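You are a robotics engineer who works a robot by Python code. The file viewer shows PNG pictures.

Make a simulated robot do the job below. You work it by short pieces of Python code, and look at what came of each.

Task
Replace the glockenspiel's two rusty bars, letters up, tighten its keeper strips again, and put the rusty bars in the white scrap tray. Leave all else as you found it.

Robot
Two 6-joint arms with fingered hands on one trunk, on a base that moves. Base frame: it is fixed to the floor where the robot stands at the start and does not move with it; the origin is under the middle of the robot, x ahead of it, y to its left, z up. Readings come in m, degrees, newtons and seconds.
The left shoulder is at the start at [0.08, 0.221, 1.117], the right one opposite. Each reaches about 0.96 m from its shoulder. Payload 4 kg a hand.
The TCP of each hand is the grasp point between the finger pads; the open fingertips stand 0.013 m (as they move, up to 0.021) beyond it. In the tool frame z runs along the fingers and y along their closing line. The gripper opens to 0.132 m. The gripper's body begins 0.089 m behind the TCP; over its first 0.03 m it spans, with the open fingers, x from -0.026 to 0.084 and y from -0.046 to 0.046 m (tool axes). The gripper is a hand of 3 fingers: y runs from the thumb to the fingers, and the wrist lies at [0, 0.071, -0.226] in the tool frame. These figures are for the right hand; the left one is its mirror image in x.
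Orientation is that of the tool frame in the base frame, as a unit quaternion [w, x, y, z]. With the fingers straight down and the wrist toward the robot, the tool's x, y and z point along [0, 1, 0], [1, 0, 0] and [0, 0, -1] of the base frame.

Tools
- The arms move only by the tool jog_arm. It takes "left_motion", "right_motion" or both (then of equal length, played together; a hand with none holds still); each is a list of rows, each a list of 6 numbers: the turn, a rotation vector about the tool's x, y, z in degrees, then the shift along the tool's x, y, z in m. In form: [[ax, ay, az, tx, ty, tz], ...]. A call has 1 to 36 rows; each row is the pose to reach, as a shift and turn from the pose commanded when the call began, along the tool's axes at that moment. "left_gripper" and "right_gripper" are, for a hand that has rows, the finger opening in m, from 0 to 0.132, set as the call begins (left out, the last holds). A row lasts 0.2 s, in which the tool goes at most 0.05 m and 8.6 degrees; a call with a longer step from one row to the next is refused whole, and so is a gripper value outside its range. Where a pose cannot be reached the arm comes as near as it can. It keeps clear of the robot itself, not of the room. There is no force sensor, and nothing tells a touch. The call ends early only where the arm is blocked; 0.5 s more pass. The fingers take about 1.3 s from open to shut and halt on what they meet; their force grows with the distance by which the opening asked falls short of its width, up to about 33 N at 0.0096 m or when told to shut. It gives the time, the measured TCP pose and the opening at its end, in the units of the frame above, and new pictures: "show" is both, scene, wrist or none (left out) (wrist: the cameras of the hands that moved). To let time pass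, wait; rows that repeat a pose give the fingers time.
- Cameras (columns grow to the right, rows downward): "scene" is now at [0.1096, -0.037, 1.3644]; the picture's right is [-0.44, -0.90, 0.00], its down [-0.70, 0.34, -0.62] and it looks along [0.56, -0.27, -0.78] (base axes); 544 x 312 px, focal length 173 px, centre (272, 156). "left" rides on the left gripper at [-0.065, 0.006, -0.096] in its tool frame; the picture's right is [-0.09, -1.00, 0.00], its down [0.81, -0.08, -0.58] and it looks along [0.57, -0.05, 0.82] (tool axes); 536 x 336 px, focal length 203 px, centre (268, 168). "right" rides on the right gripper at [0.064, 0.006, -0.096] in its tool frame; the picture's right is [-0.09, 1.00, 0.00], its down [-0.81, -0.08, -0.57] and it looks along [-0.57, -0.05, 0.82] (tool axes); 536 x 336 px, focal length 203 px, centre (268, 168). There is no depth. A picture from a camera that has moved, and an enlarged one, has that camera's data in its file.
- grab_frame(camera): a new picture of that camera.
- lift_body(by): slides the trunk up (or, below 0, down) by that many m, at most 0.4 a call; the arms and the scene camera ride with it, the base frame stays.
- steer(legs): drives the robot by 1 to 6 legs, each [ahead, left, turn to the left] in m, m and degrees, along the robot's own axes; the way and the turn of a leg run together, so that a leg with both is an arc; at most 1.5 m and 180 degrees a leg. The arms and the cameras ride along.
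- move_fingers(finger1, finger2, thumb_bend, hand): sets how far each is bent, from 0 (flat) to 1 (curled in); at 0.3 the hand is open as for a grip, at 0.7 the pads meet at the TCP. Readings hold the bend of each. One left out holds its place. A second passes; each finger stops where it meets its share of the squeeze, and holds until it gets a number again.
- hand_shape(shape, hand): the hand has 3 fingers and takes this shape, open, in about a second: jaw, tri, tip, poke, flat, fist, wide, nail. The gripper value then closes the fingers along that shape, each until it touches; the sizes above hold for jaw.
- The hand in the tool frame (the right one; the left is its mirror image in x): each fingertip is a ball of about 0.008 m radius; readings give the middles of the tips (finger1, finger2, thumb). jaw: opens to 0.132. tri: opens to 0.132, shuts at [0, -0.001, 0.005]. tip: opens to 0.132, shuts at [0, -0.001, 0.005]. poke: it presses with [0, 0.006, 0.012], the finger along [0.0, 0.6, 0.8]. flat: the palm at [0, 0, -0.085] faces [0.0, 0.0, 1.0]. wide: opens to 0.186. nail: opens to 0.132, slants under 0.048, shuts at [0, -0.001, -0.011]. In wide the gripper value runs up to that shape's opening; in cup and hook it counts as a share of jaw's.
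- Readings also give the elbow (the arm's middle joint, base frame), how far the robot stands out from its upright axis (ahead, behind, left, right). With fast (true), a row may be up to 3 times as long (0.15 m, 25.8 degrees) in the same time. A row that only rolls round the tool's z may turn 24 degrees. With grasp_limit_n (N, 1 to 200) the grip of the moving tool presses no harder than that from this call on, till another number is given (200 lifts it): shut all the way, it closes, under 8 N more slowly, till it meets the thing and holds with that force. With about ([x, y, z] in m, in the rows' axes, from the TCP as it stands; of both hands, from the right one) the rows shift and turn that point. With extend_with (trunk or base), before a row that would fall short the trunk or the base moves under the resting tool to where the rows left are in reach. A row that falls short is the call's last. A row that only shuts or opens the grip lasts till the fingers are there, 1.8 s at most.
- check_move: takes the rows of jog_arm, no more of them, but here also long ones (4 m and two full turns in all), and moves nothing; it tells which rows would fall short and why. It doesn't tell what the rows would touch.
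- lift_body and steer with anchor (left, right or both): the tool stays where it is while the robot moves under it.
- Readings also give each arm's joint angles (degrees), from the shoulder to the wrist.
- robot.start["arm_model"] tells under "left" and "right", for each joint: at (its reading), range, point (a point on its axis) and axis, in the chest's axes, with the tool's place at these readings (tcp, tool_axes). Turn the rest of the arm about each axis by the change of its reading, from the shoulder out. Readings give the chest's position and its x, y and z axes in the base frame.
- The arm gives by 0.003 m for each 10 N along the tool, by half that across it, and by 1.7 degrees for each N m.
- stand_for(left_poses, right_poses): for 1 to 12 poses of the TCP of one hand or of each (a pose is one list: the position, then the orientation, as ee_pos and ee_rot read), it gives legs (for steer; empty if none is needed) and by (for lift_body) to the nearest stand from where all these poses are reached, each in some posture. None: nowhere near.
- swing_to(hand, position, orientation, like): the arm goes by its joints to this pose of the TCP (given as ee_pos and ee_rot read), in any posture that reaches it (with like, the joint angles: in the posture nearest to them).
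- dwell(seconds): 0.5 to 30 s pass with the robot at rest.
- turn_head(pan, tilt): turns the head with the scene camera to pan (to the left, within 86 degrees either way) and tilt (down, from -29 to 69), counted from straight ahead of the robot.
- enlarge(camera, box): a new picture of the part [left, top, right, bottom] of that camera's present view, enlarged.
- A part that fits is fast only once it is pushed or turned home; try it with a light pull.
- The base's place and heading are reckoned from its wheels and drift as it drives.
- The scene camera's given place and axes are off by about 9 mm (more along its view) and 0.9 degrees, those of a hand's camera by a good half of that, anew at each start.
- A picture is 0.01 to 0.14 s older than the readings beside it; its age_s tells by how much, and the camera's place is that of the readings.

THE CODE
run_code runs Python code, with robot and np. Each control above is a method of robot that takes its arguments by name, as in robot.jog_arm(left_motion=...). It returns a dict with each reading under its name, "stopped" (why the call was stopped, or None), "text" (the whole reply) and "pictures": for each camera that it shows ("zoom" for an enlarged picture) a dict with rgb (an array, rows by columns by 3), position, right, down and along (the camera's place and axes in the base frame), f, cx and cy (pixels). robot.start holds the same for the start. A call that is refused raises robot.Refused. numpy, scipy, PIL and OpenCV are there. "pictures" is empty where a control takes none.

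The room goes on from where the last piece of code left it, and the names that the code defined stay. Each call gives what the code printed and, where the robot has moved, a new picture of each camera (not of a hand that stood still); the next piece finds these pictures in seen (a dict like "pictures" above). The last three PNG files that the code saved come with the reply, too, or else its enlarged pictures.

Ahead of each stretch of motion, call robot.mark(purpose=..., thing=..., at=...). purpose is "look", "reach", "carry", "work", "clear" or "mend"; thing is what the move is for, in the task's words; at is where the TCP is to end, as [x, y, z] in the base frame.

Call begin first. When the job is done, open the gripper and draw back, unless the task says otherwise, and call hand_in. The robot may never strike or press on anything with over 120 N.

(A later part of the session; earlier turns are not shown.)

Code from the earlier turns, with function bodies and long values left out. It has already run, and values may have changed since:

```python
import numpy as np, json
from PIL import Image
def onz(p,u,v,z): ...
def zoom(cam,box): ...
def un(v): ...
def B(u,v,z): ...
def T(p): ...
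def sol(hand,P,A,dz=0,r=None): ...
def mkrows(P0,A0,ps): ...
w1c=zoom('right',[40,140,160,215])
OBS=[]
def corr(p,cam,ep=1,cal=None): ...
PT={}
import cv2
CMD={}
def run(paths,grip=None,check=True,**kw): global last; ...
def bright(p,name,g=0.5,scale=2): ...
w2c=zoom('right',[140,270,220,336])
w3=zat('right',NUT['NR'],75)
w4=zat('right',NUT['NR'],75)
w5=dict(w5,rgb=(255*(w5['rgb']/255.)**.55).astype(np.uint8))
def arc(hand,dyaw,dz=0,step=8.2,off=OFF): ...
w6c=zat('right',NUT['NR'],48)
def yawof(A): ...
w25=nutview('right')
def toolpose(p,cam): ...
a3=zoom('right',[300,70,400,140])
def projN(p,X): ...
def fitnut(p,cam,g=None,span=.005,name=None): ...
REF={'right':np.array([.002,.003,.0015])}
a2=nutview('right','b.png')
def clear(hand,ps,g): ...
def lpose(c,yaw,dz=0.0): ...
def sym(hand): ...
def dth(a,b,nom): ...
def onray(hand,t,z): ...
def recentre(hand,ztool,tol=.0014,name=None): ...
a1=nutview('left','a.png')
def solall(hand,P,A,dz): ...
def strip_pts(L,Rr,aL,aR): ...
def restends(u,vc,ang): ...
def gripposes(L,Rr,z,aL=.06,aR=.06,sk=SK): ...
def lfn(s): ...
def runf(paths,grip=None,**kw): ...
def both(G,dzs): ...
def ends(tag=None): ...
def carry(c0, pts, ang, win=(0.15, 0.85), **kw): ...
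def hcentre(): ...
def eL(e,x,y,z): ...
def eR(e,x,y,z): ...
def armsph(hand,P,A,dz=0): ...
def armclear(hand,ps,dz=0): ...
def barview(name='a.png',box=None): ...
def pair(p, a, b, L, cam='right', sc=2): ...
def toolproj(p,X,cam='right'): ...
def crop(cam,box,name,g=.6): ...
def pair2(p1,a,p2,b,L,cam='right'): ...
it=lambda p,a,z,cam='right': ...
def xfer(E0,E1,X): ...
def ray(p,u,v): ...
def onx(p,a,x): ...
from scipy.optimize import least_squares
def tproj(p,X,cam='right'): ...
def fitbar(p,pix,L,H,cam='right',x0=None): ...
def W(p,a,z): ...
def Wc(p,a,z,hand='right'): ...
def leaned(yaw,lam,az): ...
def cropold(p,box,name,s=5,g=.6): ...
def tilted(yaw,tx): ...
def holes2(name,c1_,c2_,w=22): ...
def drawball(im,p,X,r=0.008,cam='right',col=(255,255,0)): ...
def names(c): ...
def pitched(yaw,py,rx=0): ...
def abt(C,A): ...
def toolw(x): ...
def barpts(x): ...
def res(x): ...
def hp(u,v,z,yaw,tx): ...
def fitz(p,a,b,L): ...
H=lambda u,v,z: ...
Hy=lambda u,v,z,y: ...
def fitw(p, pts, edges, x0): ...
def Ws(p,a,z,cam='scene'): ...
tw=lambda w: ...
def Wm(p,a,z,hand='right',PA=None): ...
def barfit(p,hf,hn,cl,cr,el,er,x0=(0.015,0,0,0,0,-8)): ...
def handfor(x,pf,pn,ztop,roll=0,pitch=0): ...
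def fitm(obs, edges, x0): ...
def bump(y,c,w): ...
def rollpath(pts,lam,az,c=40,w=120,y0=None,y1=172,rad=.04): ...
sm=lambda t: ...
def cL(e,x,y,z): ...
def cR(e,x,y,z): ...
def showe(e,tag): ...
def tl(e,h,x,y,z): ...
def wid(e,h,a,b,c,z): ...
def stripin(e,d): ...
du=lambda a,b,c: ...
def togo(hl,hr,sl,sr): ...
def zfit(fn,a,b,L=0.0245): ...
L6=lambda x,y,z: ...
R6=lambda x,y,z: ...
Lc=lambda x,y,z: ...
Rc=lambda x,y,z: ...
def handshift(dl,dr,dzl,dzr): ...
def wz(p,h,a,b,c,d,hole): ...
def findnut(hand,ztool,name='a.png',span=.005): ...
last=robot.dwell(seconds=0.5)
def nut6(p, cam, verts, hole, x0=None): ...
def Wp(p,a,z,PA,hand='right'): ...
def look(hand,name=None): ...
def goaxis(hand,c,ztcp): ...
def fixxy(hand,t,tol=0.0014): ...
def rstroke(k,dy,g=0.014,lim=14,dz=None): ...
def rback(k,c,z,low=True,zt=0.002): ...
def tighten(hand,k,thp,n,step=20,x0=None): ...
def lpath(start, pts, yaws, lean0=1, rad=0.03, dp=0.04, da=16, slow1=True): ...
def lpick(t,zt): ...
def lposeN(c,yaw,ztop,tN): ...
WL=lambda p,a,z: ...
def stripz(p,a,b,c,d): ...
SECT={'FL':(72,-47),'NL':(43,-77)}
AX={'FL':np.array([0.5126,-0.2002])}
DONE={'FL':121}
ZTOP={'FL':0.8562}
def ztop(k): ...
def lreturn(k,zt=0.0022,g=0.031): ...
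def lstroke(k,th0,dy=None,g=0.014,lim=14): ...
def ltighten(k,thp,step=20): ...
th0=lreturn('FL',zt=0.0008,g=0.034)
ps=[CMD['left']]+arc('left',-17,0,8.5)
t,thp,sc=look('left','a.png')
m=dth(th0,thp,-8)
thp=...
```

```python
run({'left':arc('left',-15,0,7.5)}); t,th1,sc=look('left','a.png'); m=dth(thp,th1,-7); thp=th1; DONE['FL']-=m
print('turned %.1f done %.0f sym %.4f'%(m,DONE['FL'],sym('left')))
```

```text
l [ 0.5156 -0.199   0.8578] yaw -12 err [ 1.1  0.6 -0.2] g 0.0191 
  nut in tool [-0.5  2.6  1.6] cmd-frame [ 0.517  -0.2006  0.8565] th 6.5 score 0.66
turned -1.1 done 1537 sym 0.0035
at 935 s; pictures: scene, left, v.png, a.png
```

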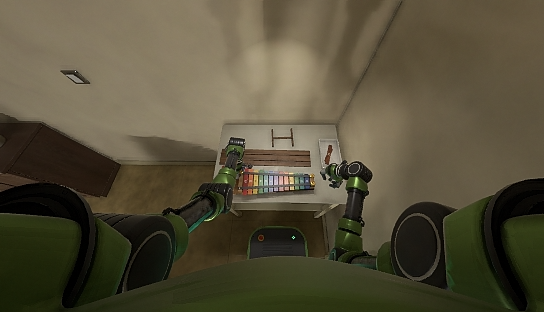

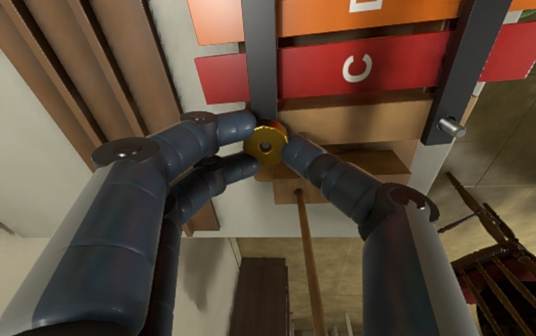

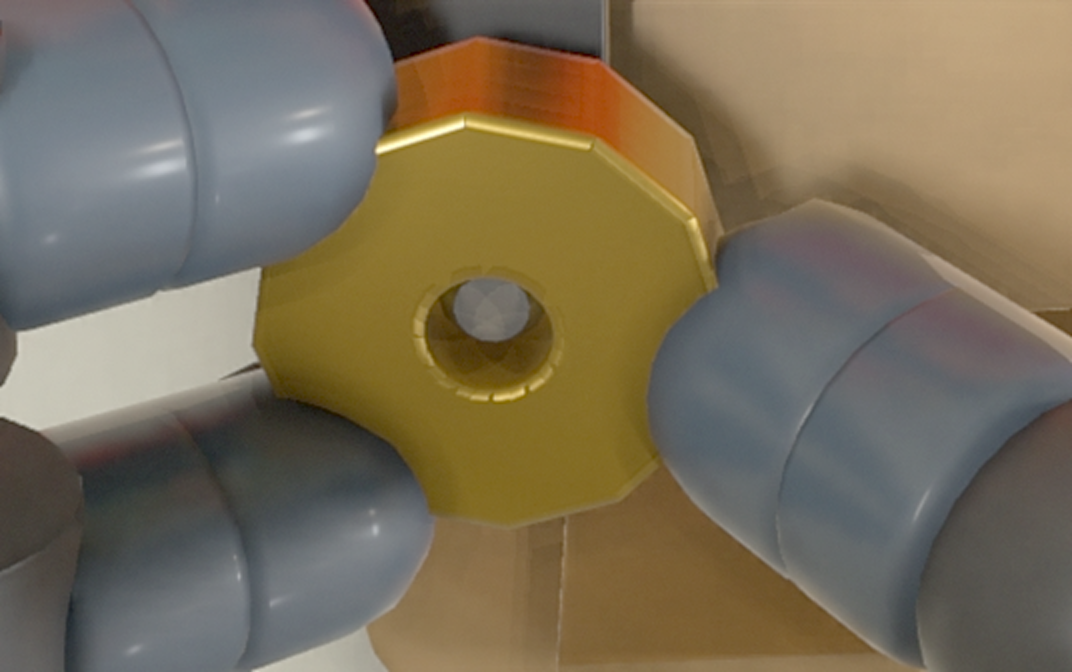

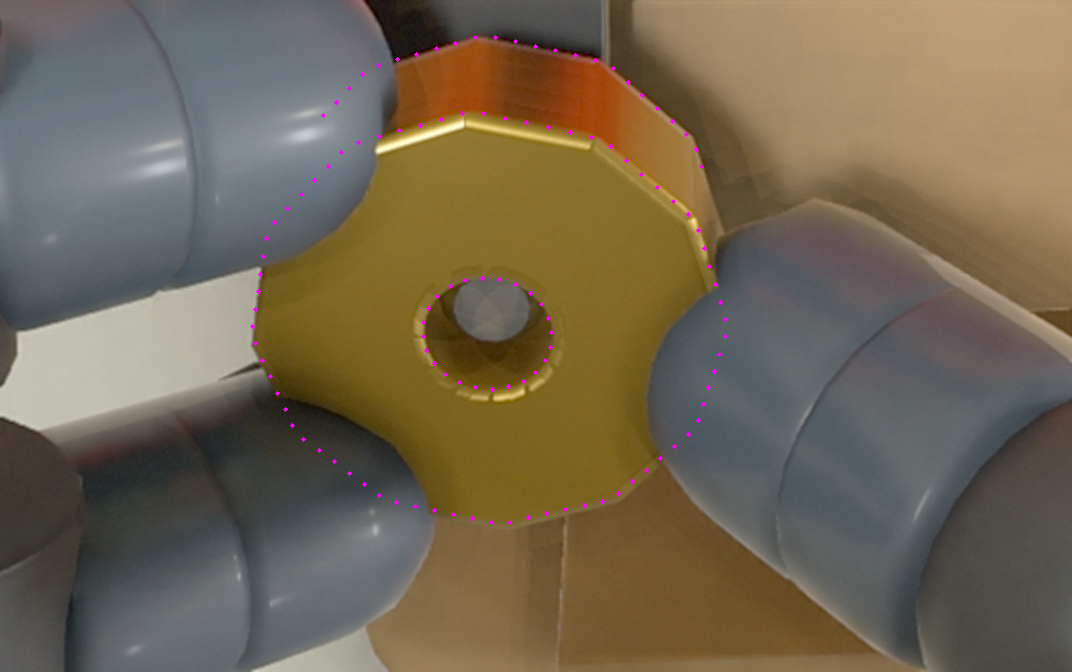

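```python
pFLz=zoom('left',[244,128,288,160]); pFLn=zoom('left',[218,115,322,180])
found=[]
def scan(o,name,d=0):
    if isinstance(o,dict) and 'rgb' in o and 'f' in o: found.append((name,o)); return
    if d>3: return
    if isinstance(o,dict):
        for k,v in list(o.items())[:200]:
            if isinstance(v,(dict,list,tuple)): scan(v,name+'[%r]'%(k,),d+1)
    elif isinstance(o,(list,tuple)):
        for i,v in enumerate(o[:200]):
            if isinstance(v,(dict,list,tuple)): scan(v,name+'[%d]'%i,d+1)
for k,v in list(globals().items()):
    if k not in('found','__builtins__') and isinstance(v,(dict,list,tuple)): scan(v,k)
ids=set()
for n_,o in found:
    if id(o) in ids: continue
    ids.add(id(o)); print(n_,T(np.array(o['position'])).round(3),'f %.0f'%o['f'])
```

```text
seen['scene'] [ 0.125 -0.419  1.819] f 173
seen['right'] [ 0.466 -0.734  1.054] f 203
seen['left'] [ 0.504 -0.267  0.951] f 203
p [ 0.462 -0.686  0.953] f 910
S [ 0.102 -0.055  1.364] f 173
S1 [ 0.103 -0.056  1.744] f 173
RW [ 0.18  -0.236  1.714] f 203
S2 [ 0.127 -0.42   1.73 ] f 173
z2 [ 0.355 -0.271  0.96 ] f 1361
zL [ 0.127 -0.42   1.73 ] f 1689
zR [ 0.127 -0.42   1.73 ] f 1689
zM [ 0.127 -0.42   1.73 ] f 1081
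qa [ 0.8   -0.226  0.908] f 1950
W1 [ 0.466 -0.726  1.031] f 203
w1 [ 0.466 -0.726  1.031] f 975
w1b [ 0.466 -0.726  1.031] f 975
s3 [ 0.126 -0.42   1.79 ] f 1689
w1c [ 0.466 -0.726  1.031] f 907
w1d [ 0.466 -0.726  1.031] f 907
w1e [ 0.466 -0.726  1.031] f 518
OBS[0][1] [ 0.102 -0.055  1.364] f 600
OBS[1][1] [ 0.103 -0.056  1.744] f 1081
OBS[8][1] [ 0.103 -0.056  1.744] f 1351
OBS[24][1] [ 0.179 -0.236  1.334] f 525
OBS[25][1] [ 0.18  -0.236  1.714] f 640
OBS[76][1] [ 0.466 -0.726  1.031] f 758
OBS[77][1] [ 0.466 -0.726  1.031] f 1050
OBS[78][1] [ 0.474 -0.682  0.983] f 726
OBS[81][1] [ 0.474 -0.682  0.983] f 1264
OBS[82][1] [ 0.474 -0.682  0.983] f 455
OBS[85][1] [ 0.493 -0.595  0.954] f 518
OBS[86][1] [ 0.472 -0.683  0.954] f 455
OBS[87][1] [ 0.375 -0.623  0.954] f 758
OBS[88][1] [ 0.503 -0.633  0.955] f 488
OBS[92][1] [ 0.405 -0.682  0.986] f 455
OBS[94][1] [ 0.405 -0.682  0.986] f 569
OBS[107][1] [ 0.503 -0.633  0.955] f 907
OBS[108][1] [ 0.472 -0.683  0.954] f 1134
OBS[112][1] [ 0.375 -0.623  0.954] f 907
OBS[114][1] [ 0.405 -0.769  0.891] f 569
OBS[115][1] [ 0.468 -0.274  0.991] f 907
OBS[116][1] [ 0.468 -0.274  0.991] f 341
OBS[118][1] [ 0.468 -0.274  0.991] f 495
OBS[121][1] [ 0.468 -0.274  0.991] f 546
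OBS[122][1] [ 0.45  -0.683  0.954] f 680
OBS[127][1] [ 0.125 -0.42   1.819] f 1544
l1 [0.492 0.024 1.16 ] f 758
w2c [ 0.474 -0.682  0.983] f 1034
w3 [ 0.471 -0.684  0.954] f 726
w4 [ 0.472 -0.683  0.954] f 726
w5 [ 0.472 -0.683  0.954] f 1134
w6 [ 0.493 -0.595  0.954] f 726
s4 [ 0.128 -0.42   1.819] f 942
w6c [ 0.493 -0.595  0.954] f 1134
w7 [ 0.403 -0.679  0.953] f 1134
w8 [ 0.404 -0.681  0.955] f 1134
w9 [ 0.471 -0.682  0.953] f 573
w10 [ 0.401 -0.685  0.954] f 1134
w12 [ 0.402 -0.681  0.955] f 1134
w13 [ 0.47  -0.683  0.955] f 1134
w14 [ 0.402 -0.682  0.956] f 1134
w17 [ 0.405 -0.683  0.958] f 1134
w19b [ 0.405 -0.682  0.986] f 379
w20 [ 0.405 -0.769  0.892] f 682
w21 [ 0.405 -0.769  0.891] f 682
w22b [ 0.405 -0.769  0.891] f 341
w23 [ 0.405 -0.769  0.889] f 682
w24 [ 0.405 -0.769  0.889] f 569
w25 [ 0.515 -0.686  0.954] f 1134
s5 [ 0.126 -0.42   1.819] f 1689
a1 [ 0.461 -0.252  0.958] f 1047
a2 [ 0.447 -0.683  0.959] f 1134
a3 [ 0.45  -0.683  0.954] f 975
a5 [ 0.45  -0.683  0.954] f 711
w26 [ 0.447 -0.684  0.986] f 569
pr [ 0.462 -0.765  0.938] f 203
c3 [ 0.459 -0.355  0.96 ] f 259
c4 [ 0.466 -0.355  0.929] f 259
L1 [ 0.468 -0.274  0.991] f 203
s7 [ 0.125 -0.42   1.819] f 1544
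e[0] [ 0.745 -0.227  0.896] f 341
e[1] [ 0.751 -0.659  0.894] f 317
s8 [ 0.124 -0.42   1.819] f 1081
sA [ 0.123 -0.419  1.819] f 1544
sB [ 0.125 -0.42   1.819] f 1544
pA [ 0.509 -0.297  0.945] f 244
l2 [0.492 0.024 1.16 ] f 758
l3 [0.492 0.024 1.16 ] f 758
l3b [0.521 0.    0.889] f 411
l3c [0.52  0.001 0.888] f 411
l4 [0.493 0.023 1.16 ] f 569
l5 [ 0.462 -0.004  0.888] f 1047
s9 [ 0.124 -0.42   1.819] f 942
s10 [ 0.124 -0.42   1.819] f 1351
r1a [ 0.464 -0.632  0.981] f 488
l6 [ 0.499 -0.196  0.983] f 488
e0[0] [ 0.499 -0.196  0.942] f 341
e0[1] [ 0.466 -0.632  0.94 ] f 317
e1[0] [ 0.745 -0.226  0.933] f 341
e1[1] [ 0.75  -0.659  0.929] f 317
l7 [ 0.8   -0.226  0.913] f 455
r7 [ 0.801 -0.663  0.912] f 455
e3[0] [ 0.799 -0.226  0.899] f 341
e3[1] [ 0.803 -0.663  0.899] f 317
l8 [ 0.747 -0.228  0.912] f 620
r8 [ 0.753 -0.664  0.912] f 620
e4[0] [ 0.799 -0.226  0.899] f 341
e4[1] [ 0.8   -0.662  0.9  ] f 317
e5[0] [ 0.404 -0.198  0.968] f 341
e5[1] [ 0.421 -0.631  0.967] f 317
r9 [ 0.421 -0.631  0.967] f 401
l9 [ 0.404 -0.198  0.968] f 401
e6[0] [ 0.402 -0.197  0.94 ] f 341
e6[1] [ 0.419 -0.631  0.941] f 317
e7[0] [ 0.402 -0.197  0.948] f 341
e7[1] [ 0.419 -0.63   0.948] f 317
e8[0] [ 0.745 -0.227  0.898] f 341
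e8[1] [ 0.75  -0.663  0.898] f 317
r10 [ 0.454 -0.534  0.979] f 389
s11 [ 0.124 -0.419  1.551] f 983
pf [ 0.567 -0.242  0.952] f 203
b0 [ 0.455 -0.543  0.932] f 363
b1 [ 0.456 -0.543  0.932] f 363
b2 [ 0.455 -0.543  0.959] f 363
b3 [ 0.455 -0.543  0.959] f 682
b4 [ 0.455 -0.543  0.959] f 363
b5 [ 0.642 -0.404  0.932] f 363
b7 [ 0.641 -0.408  0.899] f 363
b8 [ 0.641 -0.408  0.923] f 363
b9 [ 0.457 -0.542  0.968] f 363
z1 [ 0.537 -0.28   0.932] f 758
e_a [ 0.457 -0.542  0.968] f 1706
e_b [ 0.457 -0.542  0.968] f 1706
b10 [ 0.457 -0.543  0.942] f 363
f_a [ 0.457 -0.543  0.942] f 1706
f_b [ 0.457 -0.543  0.942] f 1706
z3 [ 0.457 -0.543  0.942] f 1706
b11 [ 0.455 -0.54   0.931] f 363
b12 [ 0.455 -0.54   0.931] f 363
r20 [ 0.459 -0.355  0.96 ] f 203
c5 [ 0.466 -0.355  0.927] f 259
c6 [ 0.463 -0.355  0.946] f 259
c7 [ 0.452 -0.351  0.94 ] f 259
c8 [ 0.444 -0.349  0.977] f 389
c9 [ 0.359 -0.274  0.961] f 244
c10 [ 0.355 -0.269  0.942] f 244
c11 [ 0.355 -0.27   0.944] f 244
c12 [ 0.355 -0.271  0.96 ] f 244
c13 [ 0.357 -0.262  0.948] f 244
c14 [ 0.356 -0.265  0.965] f 244
c15 [ 0.464 -0.354  0.952] f 259
c16 [ 0.464 -0.354  0.952] f 259
c17 [ 0.463 -0.357  0.926] f 259
h0[0] [ 0.463 -0.357  0.926] f 2473
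h0[1] [ 0.463 -0.357  0.926] f 2473
c18 [ 0.46  -0.357  0.924] f 259
c19 [ 0.46  -0.356  0.925] f 259
c20 [ 0.459 -0.355  0.925] f 259
h3[0] [ 0.459 -0.355  0.925] f 2473
h3[1] [ 0.459 -0.355  0.925] f 2473
r21 [ 0.459 -0.355  0.925] f 203
c21 [ 0.563 -0.355  0.955] f 350
c22 [ 0.549 -0.359  0.926] f 350
c23 [ 0.573 -0.365  0.933] f 350
c24 [ 0.419 -0.284  0.946] f 244
c25 [ 0.419 -0.282  0.925] f 244
c26 [ 0.419 -0.283  0.924] f 244
c27 [ 0.418 -0.282  0.93 ] f 244
c28 [ 0.456 -0.287  0.962] f 244
c29 [ 0.454 -0.286  0.955] f 310
c30 [ 0.454 -0.286  0.955] f 310
c31 [ 0.451 -0.288  0.939] f 341
c32 [ 0.452 -0.287  0.938] f 341
l0 [0.492 0.024 1.16 ] f 758
c33 [ 0.456 -0.289  0.946] f 341
c34 [ 0.439 -0.286  0.934] f 341
c35 [ 0.439 -0.286  0.934] f 341
c36 [ 0.439 -0.287  0.941] f 341
c37 [ 0.445 -0.289  0.952] f 310
c38 [ 0.355 -0.21   0.944] f 350
c39 [ 0.383 -0.212  0.932] f 350
c40 [ 0.342 -0.249  0.938] f 350
c41 [ 0.525 -0.28   0.966] f 244
c42 [ 0.529 -0.288  0.936] f 244
c43 [ 0.528 -0.282  0.934] f 244
c44 [ 0.529 -0.283  0.95 ] f 244
c45 [ 0.731 -0.776  0.93 ] f 228
c46 [ 0.539 -0.281  0.954] f 244
c47 [ 0.537 -0.28   0.932] f 244
c48 [ 0.539 -0.278  0.93 ] f 244
c49 [ 0.538 -0.278  0.938] f 244
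c50 [ 0.538 -0.279  0.938] f 244
c51 [ 0.725 -0.795  0.917] f 228
c52 [ 0.724 -0.794  0.894] f 228
pE [ 0.685 -0.512  0.929] f 203
ps_ [ 0.125 -0.419  1.669] f 270
pZ [ 0.688 -0.517  0.898] f 620
pR [ 0.688 -0.515  0.901] f 1137
pL [ 0.685 -0.512  0.929] f 1089
pF [ 0.51  -0.298  0.949] f 244
pLf [0.492 0.023 1.16 ] f 1365
pS [ 0.126 -0.42   1.819] f 1544
pB [ 0.509 -0.297  0.945] f 853
ea[0] [ 0.8   -0.226  0.908] f 341
ea[1] [ 0.801 -0.661  0.908] f 317
eb[0] [ 0.799 -0.226  0.897] f 341
eb[1] [ 0.804 -0.659  0.898] f 317
ec[0] [ 0.403 -0.193  0.962] f 341
ec[1] [ 0.422 -0.627  0.964] f 317
pa [ 0.5   -0.196  0.954] f 1950
pb [ 0.465 -0.767  0.909] f 1241
ed[0] [ 0.501 -0.195  0.942] f 341
ed[1] [ 0.466 -0.629  0.942] f 317
ee[0] [ 0.5   -0.196  0.941] f 341
ee[1] [ 0.466 -0.628  0.942] f 317
qb [ 0.801 -0.661  0.908] f 1706
pN [ 0.465 -0.767  0.909] f 203
p1 [ 0.468 -0.637  0.904] f 910
p2 [ 0.469 -0.637  0.904] f 910
pN2 [ 0.469 -0.637  0.904] f 203
pS2 [ 0.126 -0.42   1.818] f 1544
pSt [ 0.477 -0.636  0.906] f 853
pG [ 0.48  -0.635  0.888] f 1134
pSt2 [ 0.48  -0.635  0.888] f 682
pH [ 0.58  -0.222  0.966] f 1137
pNR [ 0.421 -0.623  0.968] f 1516
pv [ 0.396 -0.682  0.97 ] f 1134
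pz [ 0.52  -0.268  0.95 ] f 2844
pS3 [ 0.122 -0.417  1.819] f 628
pS4 [ 0.126 -0.418  1.819] f 1802
pS5 [ 0.124 -0.42   1.819] f 1201
pFLz [ 0.504 -0.267  0.951] f 2133
pFLn [ 0.504 -0.267  0.951] f 1047
at 935 s; pictures: 1464_zoom.png, 1465_zoom.png
```

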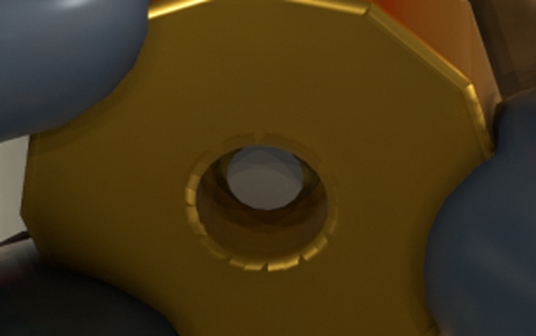

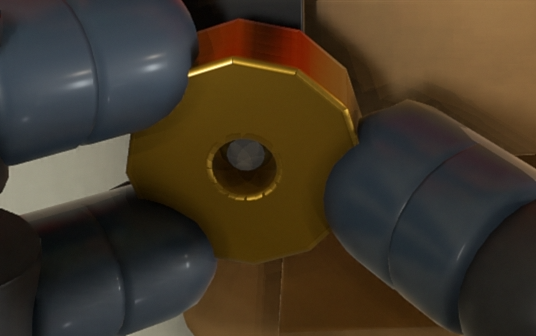

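```python
def tile(ps,name,g=.55,cols=2):
    ims=[(255*(p['rgb']/255.)**g).astype(np.uint8) for p in ps]
    ims=[cv2.resize(i,(536,336)) for i in ims]
    while len(ims)%cols: ims.append(np.zeros_like(ims[0]))
    Image.fromarray(np.vstack([np.hstack(ims[i:i+cols]) for i in range(0,len(ims),cols)])).save(name)
tile([w2c,w3,w4,w5],'a.png'); tile([w25,a1,a2,a3],'b.png'); tile([OBS[81][1],OBS[115][1],w1c,w6c],'c.png')
```

```text
at 935 s; pictures: a.png, b.png, c.png
```

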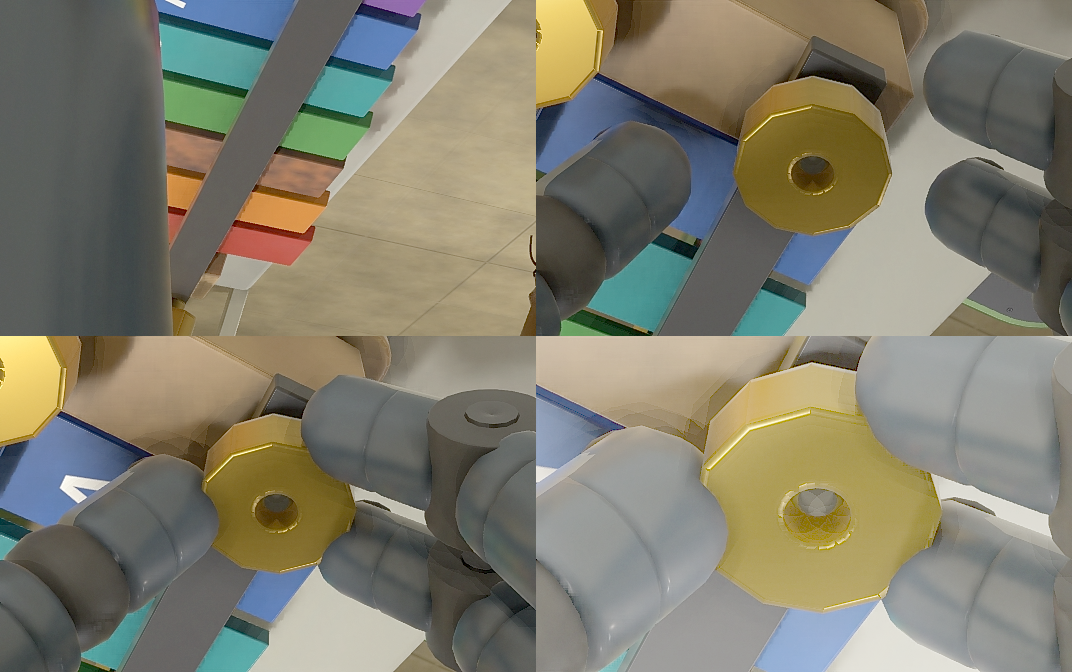

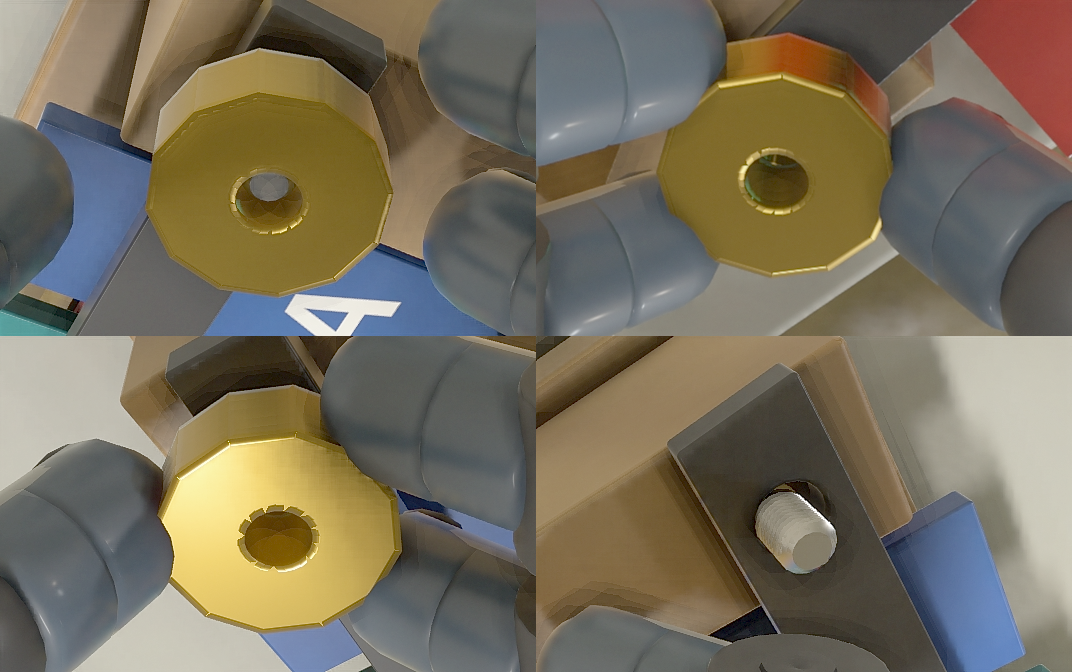

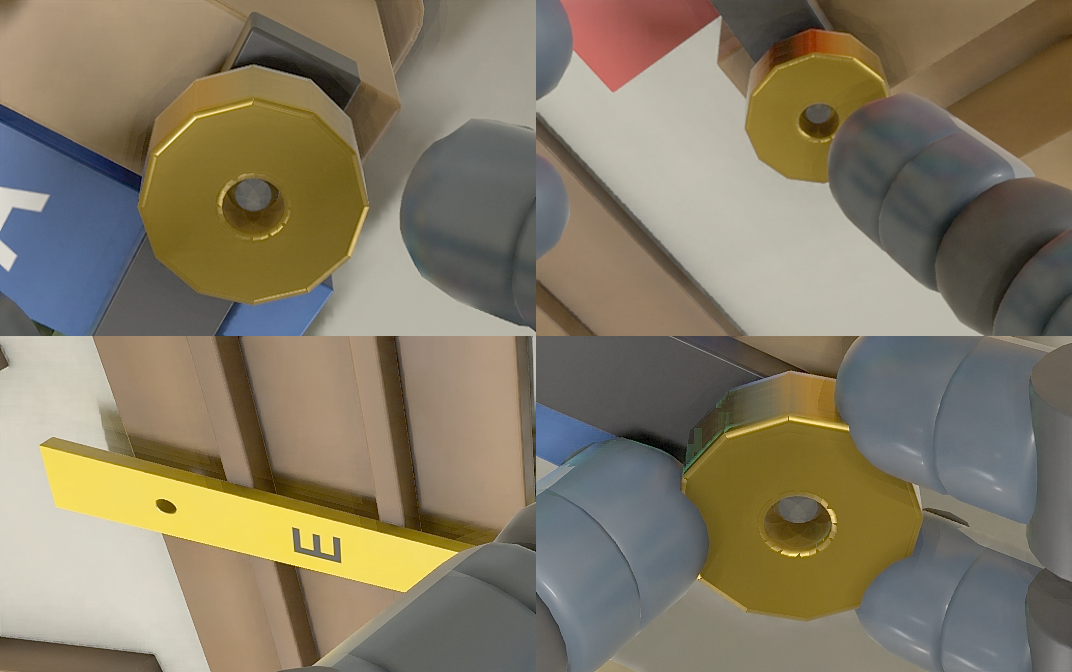

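```python
from scipy.ndimage import map_coordinates, gaussian_filter
def gauge(p,cam,X0=None,g=None,span=.004):
    cw=corr(p,cam)
    if X0 is not None:
        P,A=toolpose(p,cam); g=A.T@(X0-P)
    t,X,th,sc=fitnut(p,cam,g=g,span=span)
    im=(p['rgb']/255.)**.5; im=np.stack([gaussian_filter(im[...,i],0.8) for i in range(3)],-1)
    def samp(q): return np.stack([map_coordinates(im[...,i],[q[...,1],q[...,0]],order=1,mode='nearest') for i in range(3)],-1)
    def edges(c,r,angs,w,mode):
        out=[]
        for a in angs:
            rs=np.linspace(r-w,r+w,61); pts=c+np.outer(rs,[np.cos(a),np.sin(a),0]); v=samp(projN(cw,pts))
            if mode=='chroma': s=(v[:,0]-v[:,2])/(v.sum(1)+1e-3); gr=np.gradient(s)
            else: gr=np.linalg.norm(np.gradient(v,axis=0),axis=1)
            k=gr.argmax(); lo,hi=max(0,k-4),min(61,k+5); wts=np.clip(gr[lo:hi]-gr[k]*.5,0,None); out.append(c+(rs[lo:hi]@wts/wts.sum())*np.array([np.cos(a),np.sin(a),0]))
        return np.array(out)
    v=un(np.r_[(X-cw['position'])[:2],0]); a0=np.arctan2(v[1],v[0])
    o=cw['position']; slope=np.linalg.norm((X-o)[:2])/(o[2]-X[2])
    best=None
    for d in np.arange(0.0015,0.0045,0.00025):
        c=X-[0,0,d]; angs=a0+np.radians(np.linspace(-100,100,41))
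        pin=samp(projN(cw,c+0.0017*np.stack([np.cos(angs),np.sin(angs),0*angs],1))); pout=samp(projN(cw,c+0.0023*np.stack([np.cos(angs),np.sin(angs),0*angs],1)))
        f_=lambda v:(v[:,0]-v[:,2])/(v.sum(1)+1e-3); s=(f_(pout)-f_(pin)).mean()
        if best is None or s>best[0]: best=(s,d)
    d=best[1]; c=X-[0,0,d]; E=edges(c,0.002,angs,0.0006,'chroma')
    s=least_squares(lambda x:np.linalg.norm(E[:,:2]-x[:2],axis=1)-x[2],np.r_[c[:2],0.002],loss='soft_l1',f_scale=5e-5)
    s2=least_squares(lambda x:np.linalg.norm(E[:,:2]-x[:2],axis=1)-0.002,c[:2],loss='soft_l1',f_scale=5e-5)
    dd=lambda q:d-((q[:2]-X[:2])@v[:2])/slope
    print('depth %.2f (free r %.2f -> %.2f) view %.1f deg, side %.2f, th %.1f, score %.2f, top'%(dd(s2.x)*1000,s.x[2]*1000,dd(s.x)*1000,np.degrees(np.arctan(slope)),np.cross(v[:2],s2.x-X[:2])*1000,th,sc),T(X))
    return dd(s2.x)
print('orig NR'); gauge(w5,'right'); gauge(w4,'right'); gauge(w3,'right',span=.006); gauge(OBS[81][1],'right',X0=B(0.4385,-0.6295,0.856))
print('orig FR'); gauge(w25,'right')
print('orig FL'); gauge(OBS[115][1],'left',X0=B(0.5155,-0.200,0.856))
print('now FL'); gauge(pFLn,'left')
```

```text
orig NR
depth 2.93 (free r 2.45 -> 3.71) view 34.4 deg, side -0.02, th 13.1, score 0.67, top [ 0.4388 -0.6288  0.8573]
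depth 2.88 (free r 2.24 -> 3.30) view 34.4 deg, side -0.03, th 13.3, score 0.72, top [ 0.4386 -0.6286  0.8569]
depth 2.92 (free r 2.21 -> 3.27) view 34.3 deg, side -0.04, th 11.7, score 0.94, top [ 0.4389 -0.6289  0.8576]
depth 2.81 (free r 2.06 -> 2.95) view 27.3 deg, side 0.02, th 10.8, score 0.89, top [ 0.4404 -0.6291  0.858 ]
orig FR
depth 3.03 (free r 2.09 -> 3.19) view 34.6 deg, side -0.04, th 10.3, score 0.92, top [ 0.4862 -0.6285  0.8577]
orig FL
depth 2.37 (free r 2.40 -> 3.17) view 30.2 deg, side 0.03, th 9.7, score 0.79, top [ 0.5152 -0.1997  0.856 ]
now FL
depth 2.41 (free r 2.11 -> 2.63) view 31.7 deg, side -0.03, th 10.0, score 0.67, top [ 0.5185 -0.2009  0.8565]
at 935 s; pictures: none, as the robot has not moved
```

```python
pFRz=zoom('right',[146,84,192,114]); bright(pFRz,'a.png',.55)
pNRz=zoom('right',[187,116,233,146]); bright(pNRz,'b.png',.55)
for nm,p_,c in (('FR',pFRz,(0.489,-0.631)),('NR',pNRz,(0.4415,-0.6305))):
    print(nm); gauge(p_,'right',X0=B(c[0],c[1],0.857),span=.006)
```

```text
FR
depth 2.22 (free r 2.14 -> 2.52) view 29.2 deg, side -0.41, th 6.6, score 0.81, top [ 0.4907 -0.6276  0.8518]
NR
depth 2.85 (free r 2.10 -> 3.08) view 29.1 deg, side -0.13, th 0.8, score 0.88, top [ 0.4428 -0.6293  0.8561]
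at 935 s; pictures: a.png, b.png
```

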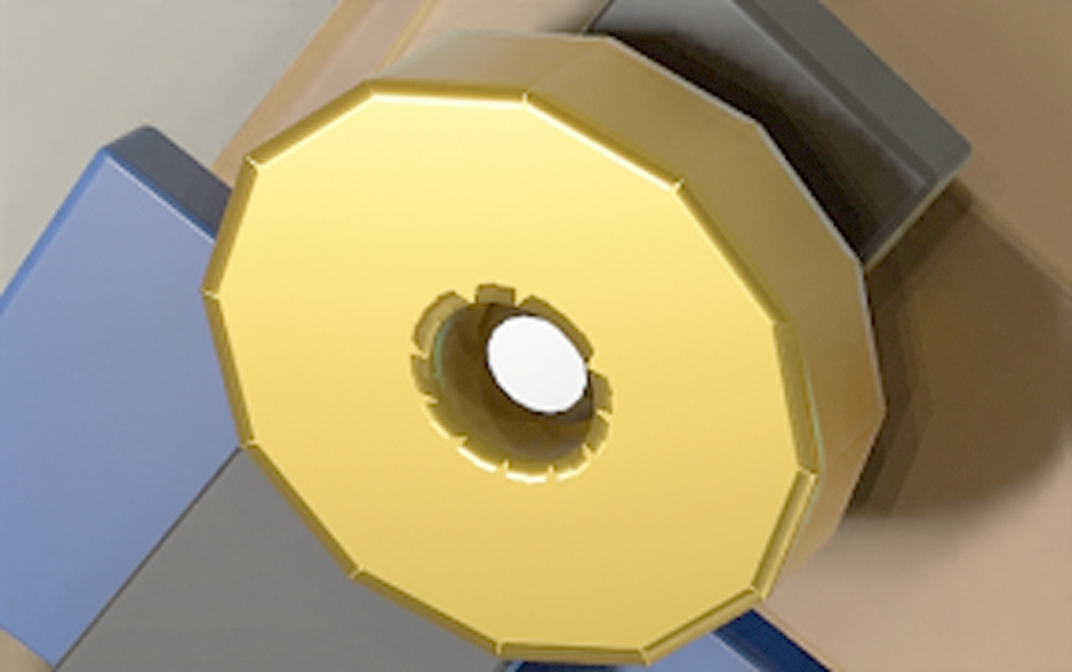

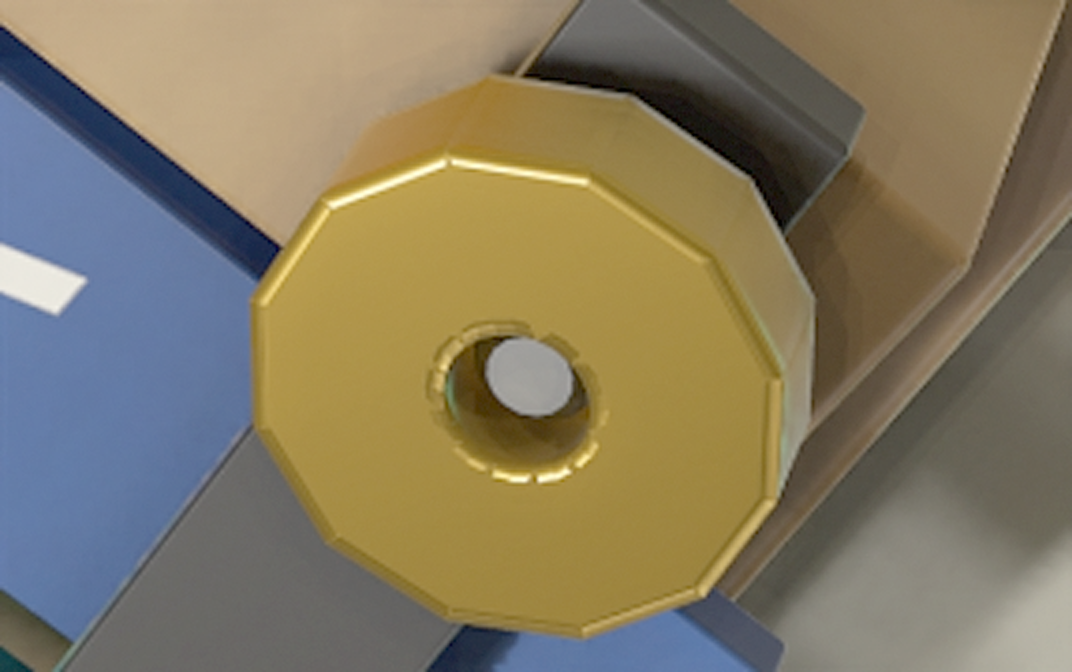

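```python
def dep(p,cam,hole,stud,ztop=0.8565):
    cw=corr(p,cam); h=onz(cw,(hole[0]-.5)/2,(hole[1]-.5)/2,ztop); s=onz(cw,(stud[0]-.5)/2,(stud[1]-.5)/2,ztop); o=cw['position']
    v=un(np.r_[(h-o)[:2],0]); slope=np.linalg.norm((h-o)[:2])/(o[2]-ztop); print('depth %.2f side %.2f'%(-(s-h)@v/slope*1000,np.cross(v[:2],(s-h)[:2])*1000),T(h))
cF=np.mean([(203,292),(245,160),(371,82),(527,92),(681,183),(782,322),(815,472),(768,598),(647,663),(497,655),(352,577),(240,447)],0)
cN_=np.mean([(250,303),(325,199),(450,153),(590,176),(713,258),(782,379),(778,500),(706,596),(585,637),(448,618),(329,543),(255,428)],0)
print(cF,cN_)
dep(pFRz,'right',cF,(538,364)); dep(pNRz,'right',cN_,(530,377))
dep(pFRz,'right',(517.5,382),(538,364)); dep(pNRz,'right',(519.5,401),(530,377))
```

```text
[510.6667 378.5833] [517.5833 399.1667]
depth 2.57 side 0.16 [ 0.4907 -0.6304  0.8565]
depth 2.42 side 0.02 [ 0.4431 -0.6299  0.8565]
depth 2.33 side -0.08 [ 0.4904 -0.6304  0.8565]
depth 2.48 side -0.09 [ 0.443  -0.6299  0.8565]
at 935 s; pictures: none, as the robot has not moved
```

```python
pS6=crop('scene',[205,170,245,200],'b.png')
robot.mark(purpose='clear',thing='thumb nut of the far keeper strip, left end',at=(CMD['left'][0]+[0,0,0.03]).tolist())
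cNL=np.array([0.412,-0.0497]); Ph,Ah=lpose(B(cNL[0],cNL[1],0.812),135)
P0,A0=CMD['left']; t0=T(P0)
ps=[(P0,A0),(P0+[0,0,0.006],A0),(P0+[0,0,0.018],A0)]
ps+=lpath(ps[-1],[(t0[0]+0.02,t0[1]-0.005,0.892),(0.575,-0.2,0.892),(0.595,-0.12,0.89),(0.545,-0.042,0.885),(T(Ph)[0],T(Ph)[1],0.86),tuple(T(Ph)+[0,0,0.008])],[10,50,90,125,135,135],dp=.035,da=8.2,rad=.025)+[(Ph,Ah)]
cl=clear('left',ps,.034); print(len(ps),np.round(cl,3),armclear('left',ps).min(),min(sol('left',*q)[0][5] for q in ps))
assert cl.min()>0.005
r=run({'left':ps[:3]},{'left':0.034})
robot.mark(purpose='reach',thing='thumb nut of the near keeper strip, left end',at=(Ph-[0,0,0.017]).tolist())
r=run({'left':ps[3:]})
t2,t,th,sc=findnut('left',0.019)
```

```text
26 [0.013 0.012 0.012 0.016 0.02  0.024 0.028 0.032 0.036 0.04  0.042 0.04  0.037 0.038 0.039 0.04  0.038 0.038 0.042 0.046 0.045 0.038 0.036 0.035 0.036 0.036] 0.06851639899012084 -110.54154760372683
l [ 0.5145 -0.1999  0.8769] yaw -12 err [ 0.1 -0.3  0.9] g 0.0354 
l [ 0.4128 -0.0517  0.8121] yaw 135 err [-0.6 -0.6  0.2] g 0.0354 
nut in tool [-0.0018 -0.0002  0.0191] on ray [-0.0018 -0.0002  0.019 ] th 0.9 score 0.89
at 942 s; pictures: scene, left, b.png, a.png
```

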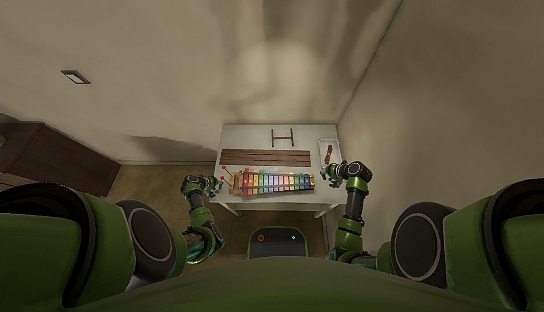

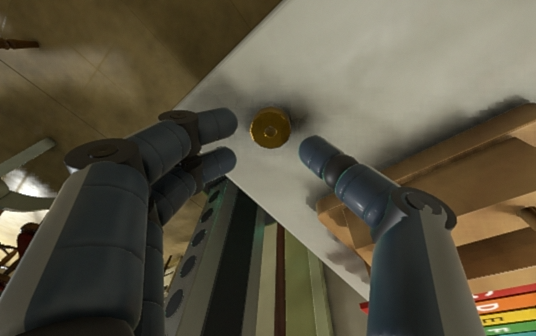

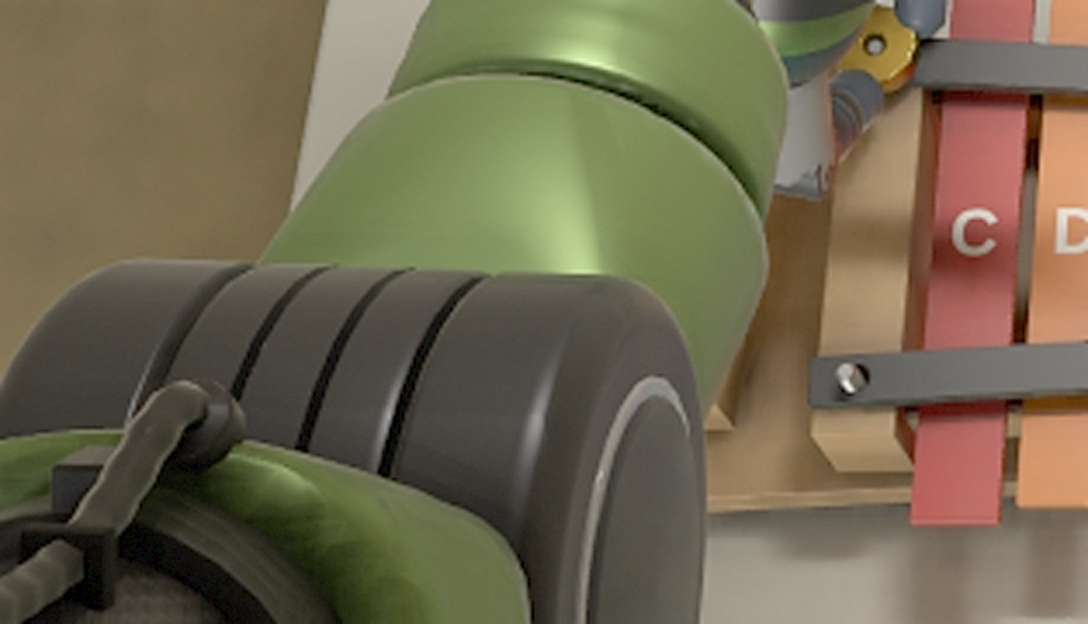

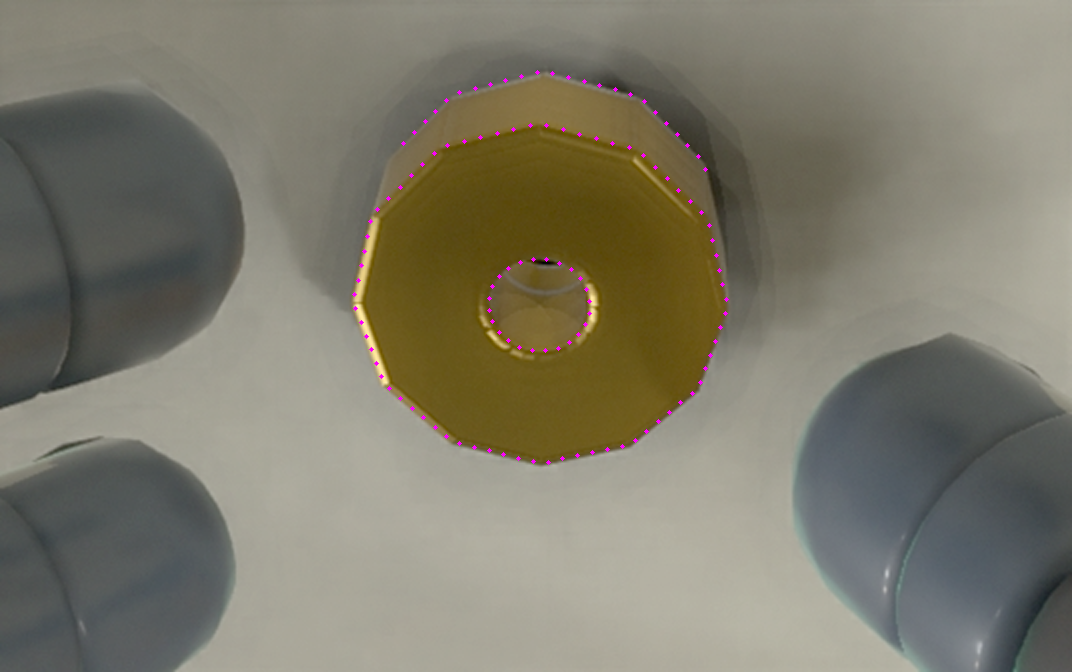

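```python
import inspect
P,A=CMD['left']; print(T(P),yawof(A),t)
robot.mark(purpose='reach',thing='keeper strip nut (near left)',at=[float(x) for x in P+A@t])
tN,th,sc=lpick(t,0.019)
print(tN,th,sc,last['left_gripper'] if 'left_gripper' in last else [k for k in last])
```

```text
[ 0.4134 -0.0511  0.8119] 134.93448574368557 [-0.0018 -0.0002  0.0191]
l [ 0.4161 -0.0521  0.7954] yaw 135 err [ 0.3 -0.8  1.2] g 0.0354 
l [ 0.4165 -0.0521  0.7951] yaw 135 err [ 0.7 -0.8  0.9] g 0.0207 
[[-0.0123, 0.0181, 0.0045], [0.0117, 0.0174, 0.0034], [-0.0001, -0.0174, 0.0033]]
  nut in tool [0.6 3.4 1.9] cmd-frame [ 0.4128 -0.0493  0.7925] th 1.7 score 0.72
[0.0006 0.0034 0.0019] 1.744927505249452 0.7163219537107951 ['stopped', 'text', 'time', 'left_ee_pos', 'left_ee_rot', 'left_grip_width', 'left_shape', 'left_bend', 'left_fingertips', 'left_joint angles', 'left_elbow', 'right_ee_pos', 'right_ee_rot', 'right_grip_width', 'right_shape', 'right_bend', 'right_fingertips', 'right_joint angles', 'right_elbow', "left joints allow a turn about the tool's z of", 'trunk travel left (down, up)', 'robot x, y, heading', 'stands out', 'chest position', 'chest axes', 'head pan, tilt', 'pictures']
at 944 s; pictures: scene, left, v.png, a.png
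```

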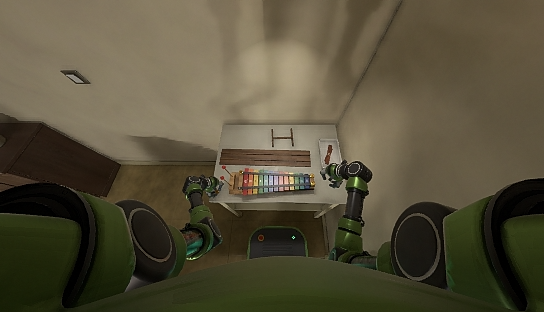

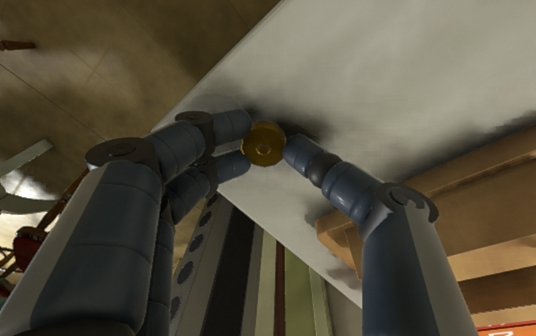

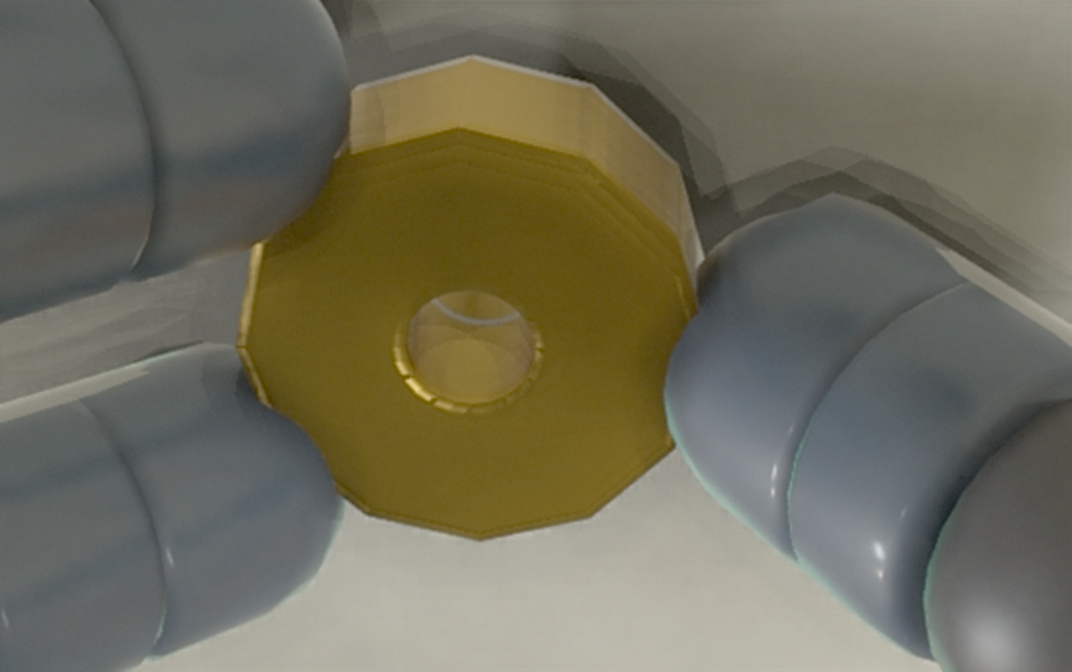

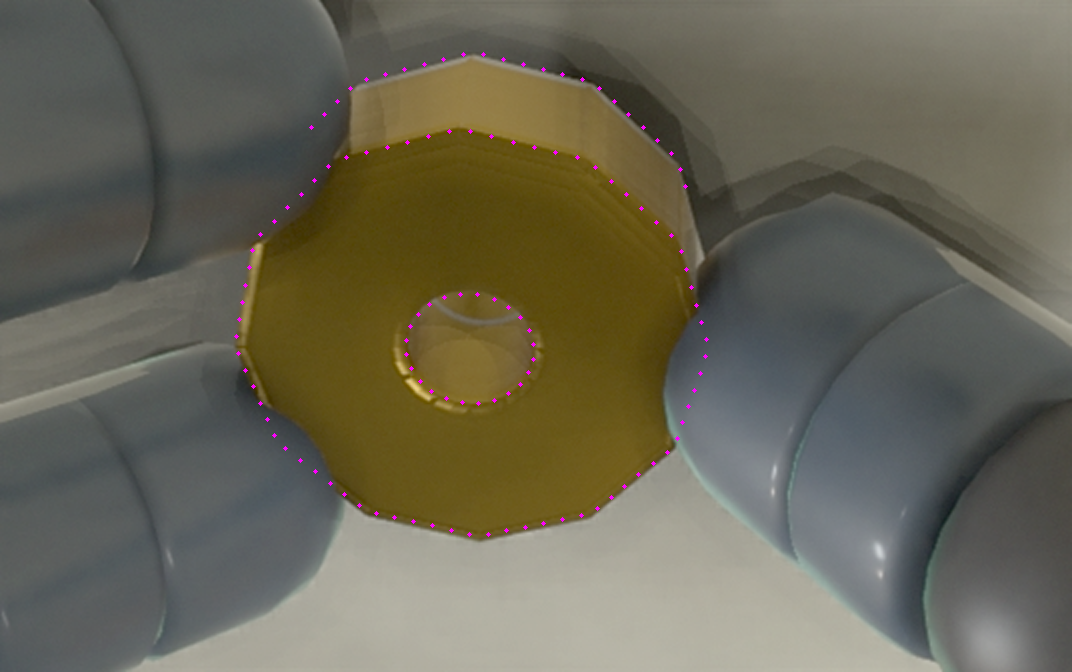

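```python
P,A=CMD['left']
cN=np.array([0.418,-0.198])
Pt,At=lposeN(cN,43,0.897,tN); print(T(Pt))
lift=[(P+[0,0,0.006],A),(P+[0,0,0.018],A)]
u0,v0,_=T(P)
def ev(pts,yaws):
    ps=lpath(lift[-1],pts,yaws,dp=.032,da=8.2,rad=.025)
    cl=clear('left',ps,.021); ac=armclear('left',ps)
    q=np.array([sol('left',*p)[0] if isinstance(sol('left',*p),tuple) else sol('left',*p) for p in ps[::3]])
    print(len(ps),'clear %.4f at %d'%(cl.min(),cl.argmin()),'arm %.3f at %d'%(ac.min(),ac.argmin()))
    print(np.round(q,0))
    return ps
psF=ev([(u0+.005,v0,0.86),(0.545,-0.045,0.89),(0.595,-0.12,0.898),(0.565,-0.235,0.899),(0.47,-0.235,0.899),tuple(T(Pt))],[135,125,90,52,45,43])
psN=ev([(u0-.01,v0,0.86),(0.33,-0.06,0.89),(0.30,-0.14,0.898),(0.34,-0.22,0.899),tuple(T(Pt))],[130,110,80,50,43])
```

```text
[ 0.4159 -0.2009  0.8987]
19 clear 0.0140 at 18 arm 0.063 at 18
[[[  35.   -1.    0.   74.   39.  -72.   89.]]

 [[  29.   10.    0.   67.   38.  -76.   91.]]

 [[  22.   21.    0.   54.   38.  -80.   82.]]

 [[  14.   27.    0.   44.   34.  -87.   67.]]

 [[   5.   25.    0.   48.   29.  -96.   55.]]

 [[   0.   13.    0.   66.   26. -106.   50.]]

 [[   5.   -1.    0.   83.   22. -113.   42.]]]
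14 clear 0.0140 at 13 arm 0.060 at 12
[[[  36.   -2.    0.   74.   39.  -74.   86.]]

 [[  41.  -11.    0.   92.   34.  -96.   69.]]

 [[  32.  -17.    0.   98.   29. -104.   57.]]

 [[  14.  -16.    0.   98.   27. -107.   52.]]

 [[   5.   -6.    0.   88.   24. -111.   45.]]]
at 944 s; pictures: none, as the robot has not moved
```

```python
print(np.round(clear('left',psN,.021),3)); print(np.round(armclear('left',psN),3))
print([tuple(np.round(T(p[0]),3))+(round(yawof(p[1])),) for p in psN])
ck=robot.check_move(left_motion=mkrows(*CMD['left'],lift+psN)); print(ck['text'][:600])
print(last['stands out'], last['chest position'], T(np.array(last['chest position'])))
print(T(PT['mal1']),T(PT['mal2']))
```

```text
[0.034 0.029 0.042 0.06  0.049 0.028 0.02  0.027 0.043 0.063 0.06  0.052 0.027 0.014]
[0.087 0.104 0.12  0.131 0.126 0.117 0.108 0.098 0.084 0.074 0.069 0.065 0.06  0.063]
[(np.float64(0.409), np.float64(-0.051), np.float64(0.842), 132), (np.float64(0.39), np.float64(-0.053), np.float64(0.866), 126), (np.float64(0.362), np.float64(-0.056), np.float64(0.877), 118), (np.float64(0.334), np.float64(-0.065), np.float64(0.888), 110), (np.float64(0.322), np.float64(-0.082), np.float64(0.892), 102), (np.float64(0.314), np.float64(-0.102), np.float64(0.894), 94), (np.float64(0.307), np.float64(-0.122), np.float64(0.896), 86), (np.float64(0.305), np.float64(-0.144), np.float64(0.898), 78), (np.float64(0.312), np.float64(-0.165), np.float64(0.898), 71), (np.float64(0.322), np.float64(-0.185), np.float64(0.899), 63), (np.float64(0.333), np.float64(-0.205), np.float64(0.899), 55), (np.float64(0.356), np.float64(-0.215), np.float64(0.899), 49), (np.float64(0.386), np.float64(-0.208), np.float64(0.899), 46), (np.float64(0.416), np.float64(-0.201), np.float64(0.899), 43)]
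every row is in reach
left fingertips at the last pose, as now bent (base frame): [[0.466, -0.119, 0.894], [0.446, -0.105, 0.896], [0.435, -0.139, 0.895]]
[0.471, 0.29, 0.482, 0.389] [0.0958, -0.409, 1.5862] [ 0.0233 -0.4194  1.5862]
[ 0.4973 -0.1365  0.9917] [ 0.4318 -0.1353  0.9961]
at 944 s; pictures: scene
```

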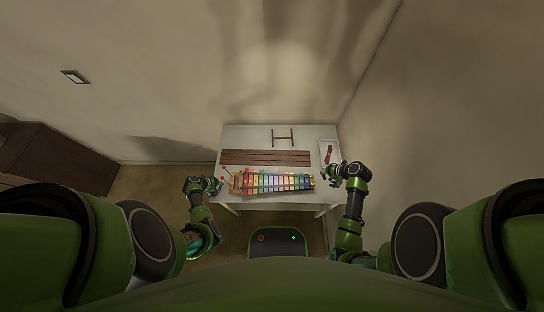

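```python
psN=lpath(lift[-1],[(u0-.01,v0,0.86),(0.325,-0.06,0.89),(0.293,-0.14,0.898),(0.335,-0.222,0.899),tuple(T(Pt))],[130,110,80,50,43],dp=.032,da=8.2,rad=.025)
print(np.round(clear('left',psN,.021),3))
robot.mark(purpose='carry',thing='keeper strip nut (near left)',at=[float(x) for x in Pt])
run({'left':lift+psN})
tN,th,sc=look('left','a.png')
pS=crop('left',[228,80,308,140],'b.png')
```

```text
[0.033 0.029 0.044 0.064 0.052 0.032 0.026 0.034 0.049 0.069 0.065 0.054 0.027 0.014]
l [ 0.4161 -0.2015  0.9004] yaw 43 err [ 0.3 -0.6  1.7] g 0.0208 
  nut in tool [0.6 3.6 2. ] cmd-frame [ 0.4181 -0.1978  0.8969] th 1.0 score 0.71
at 948 s; pictures: scene, left, v.png, a.png, b.png
```

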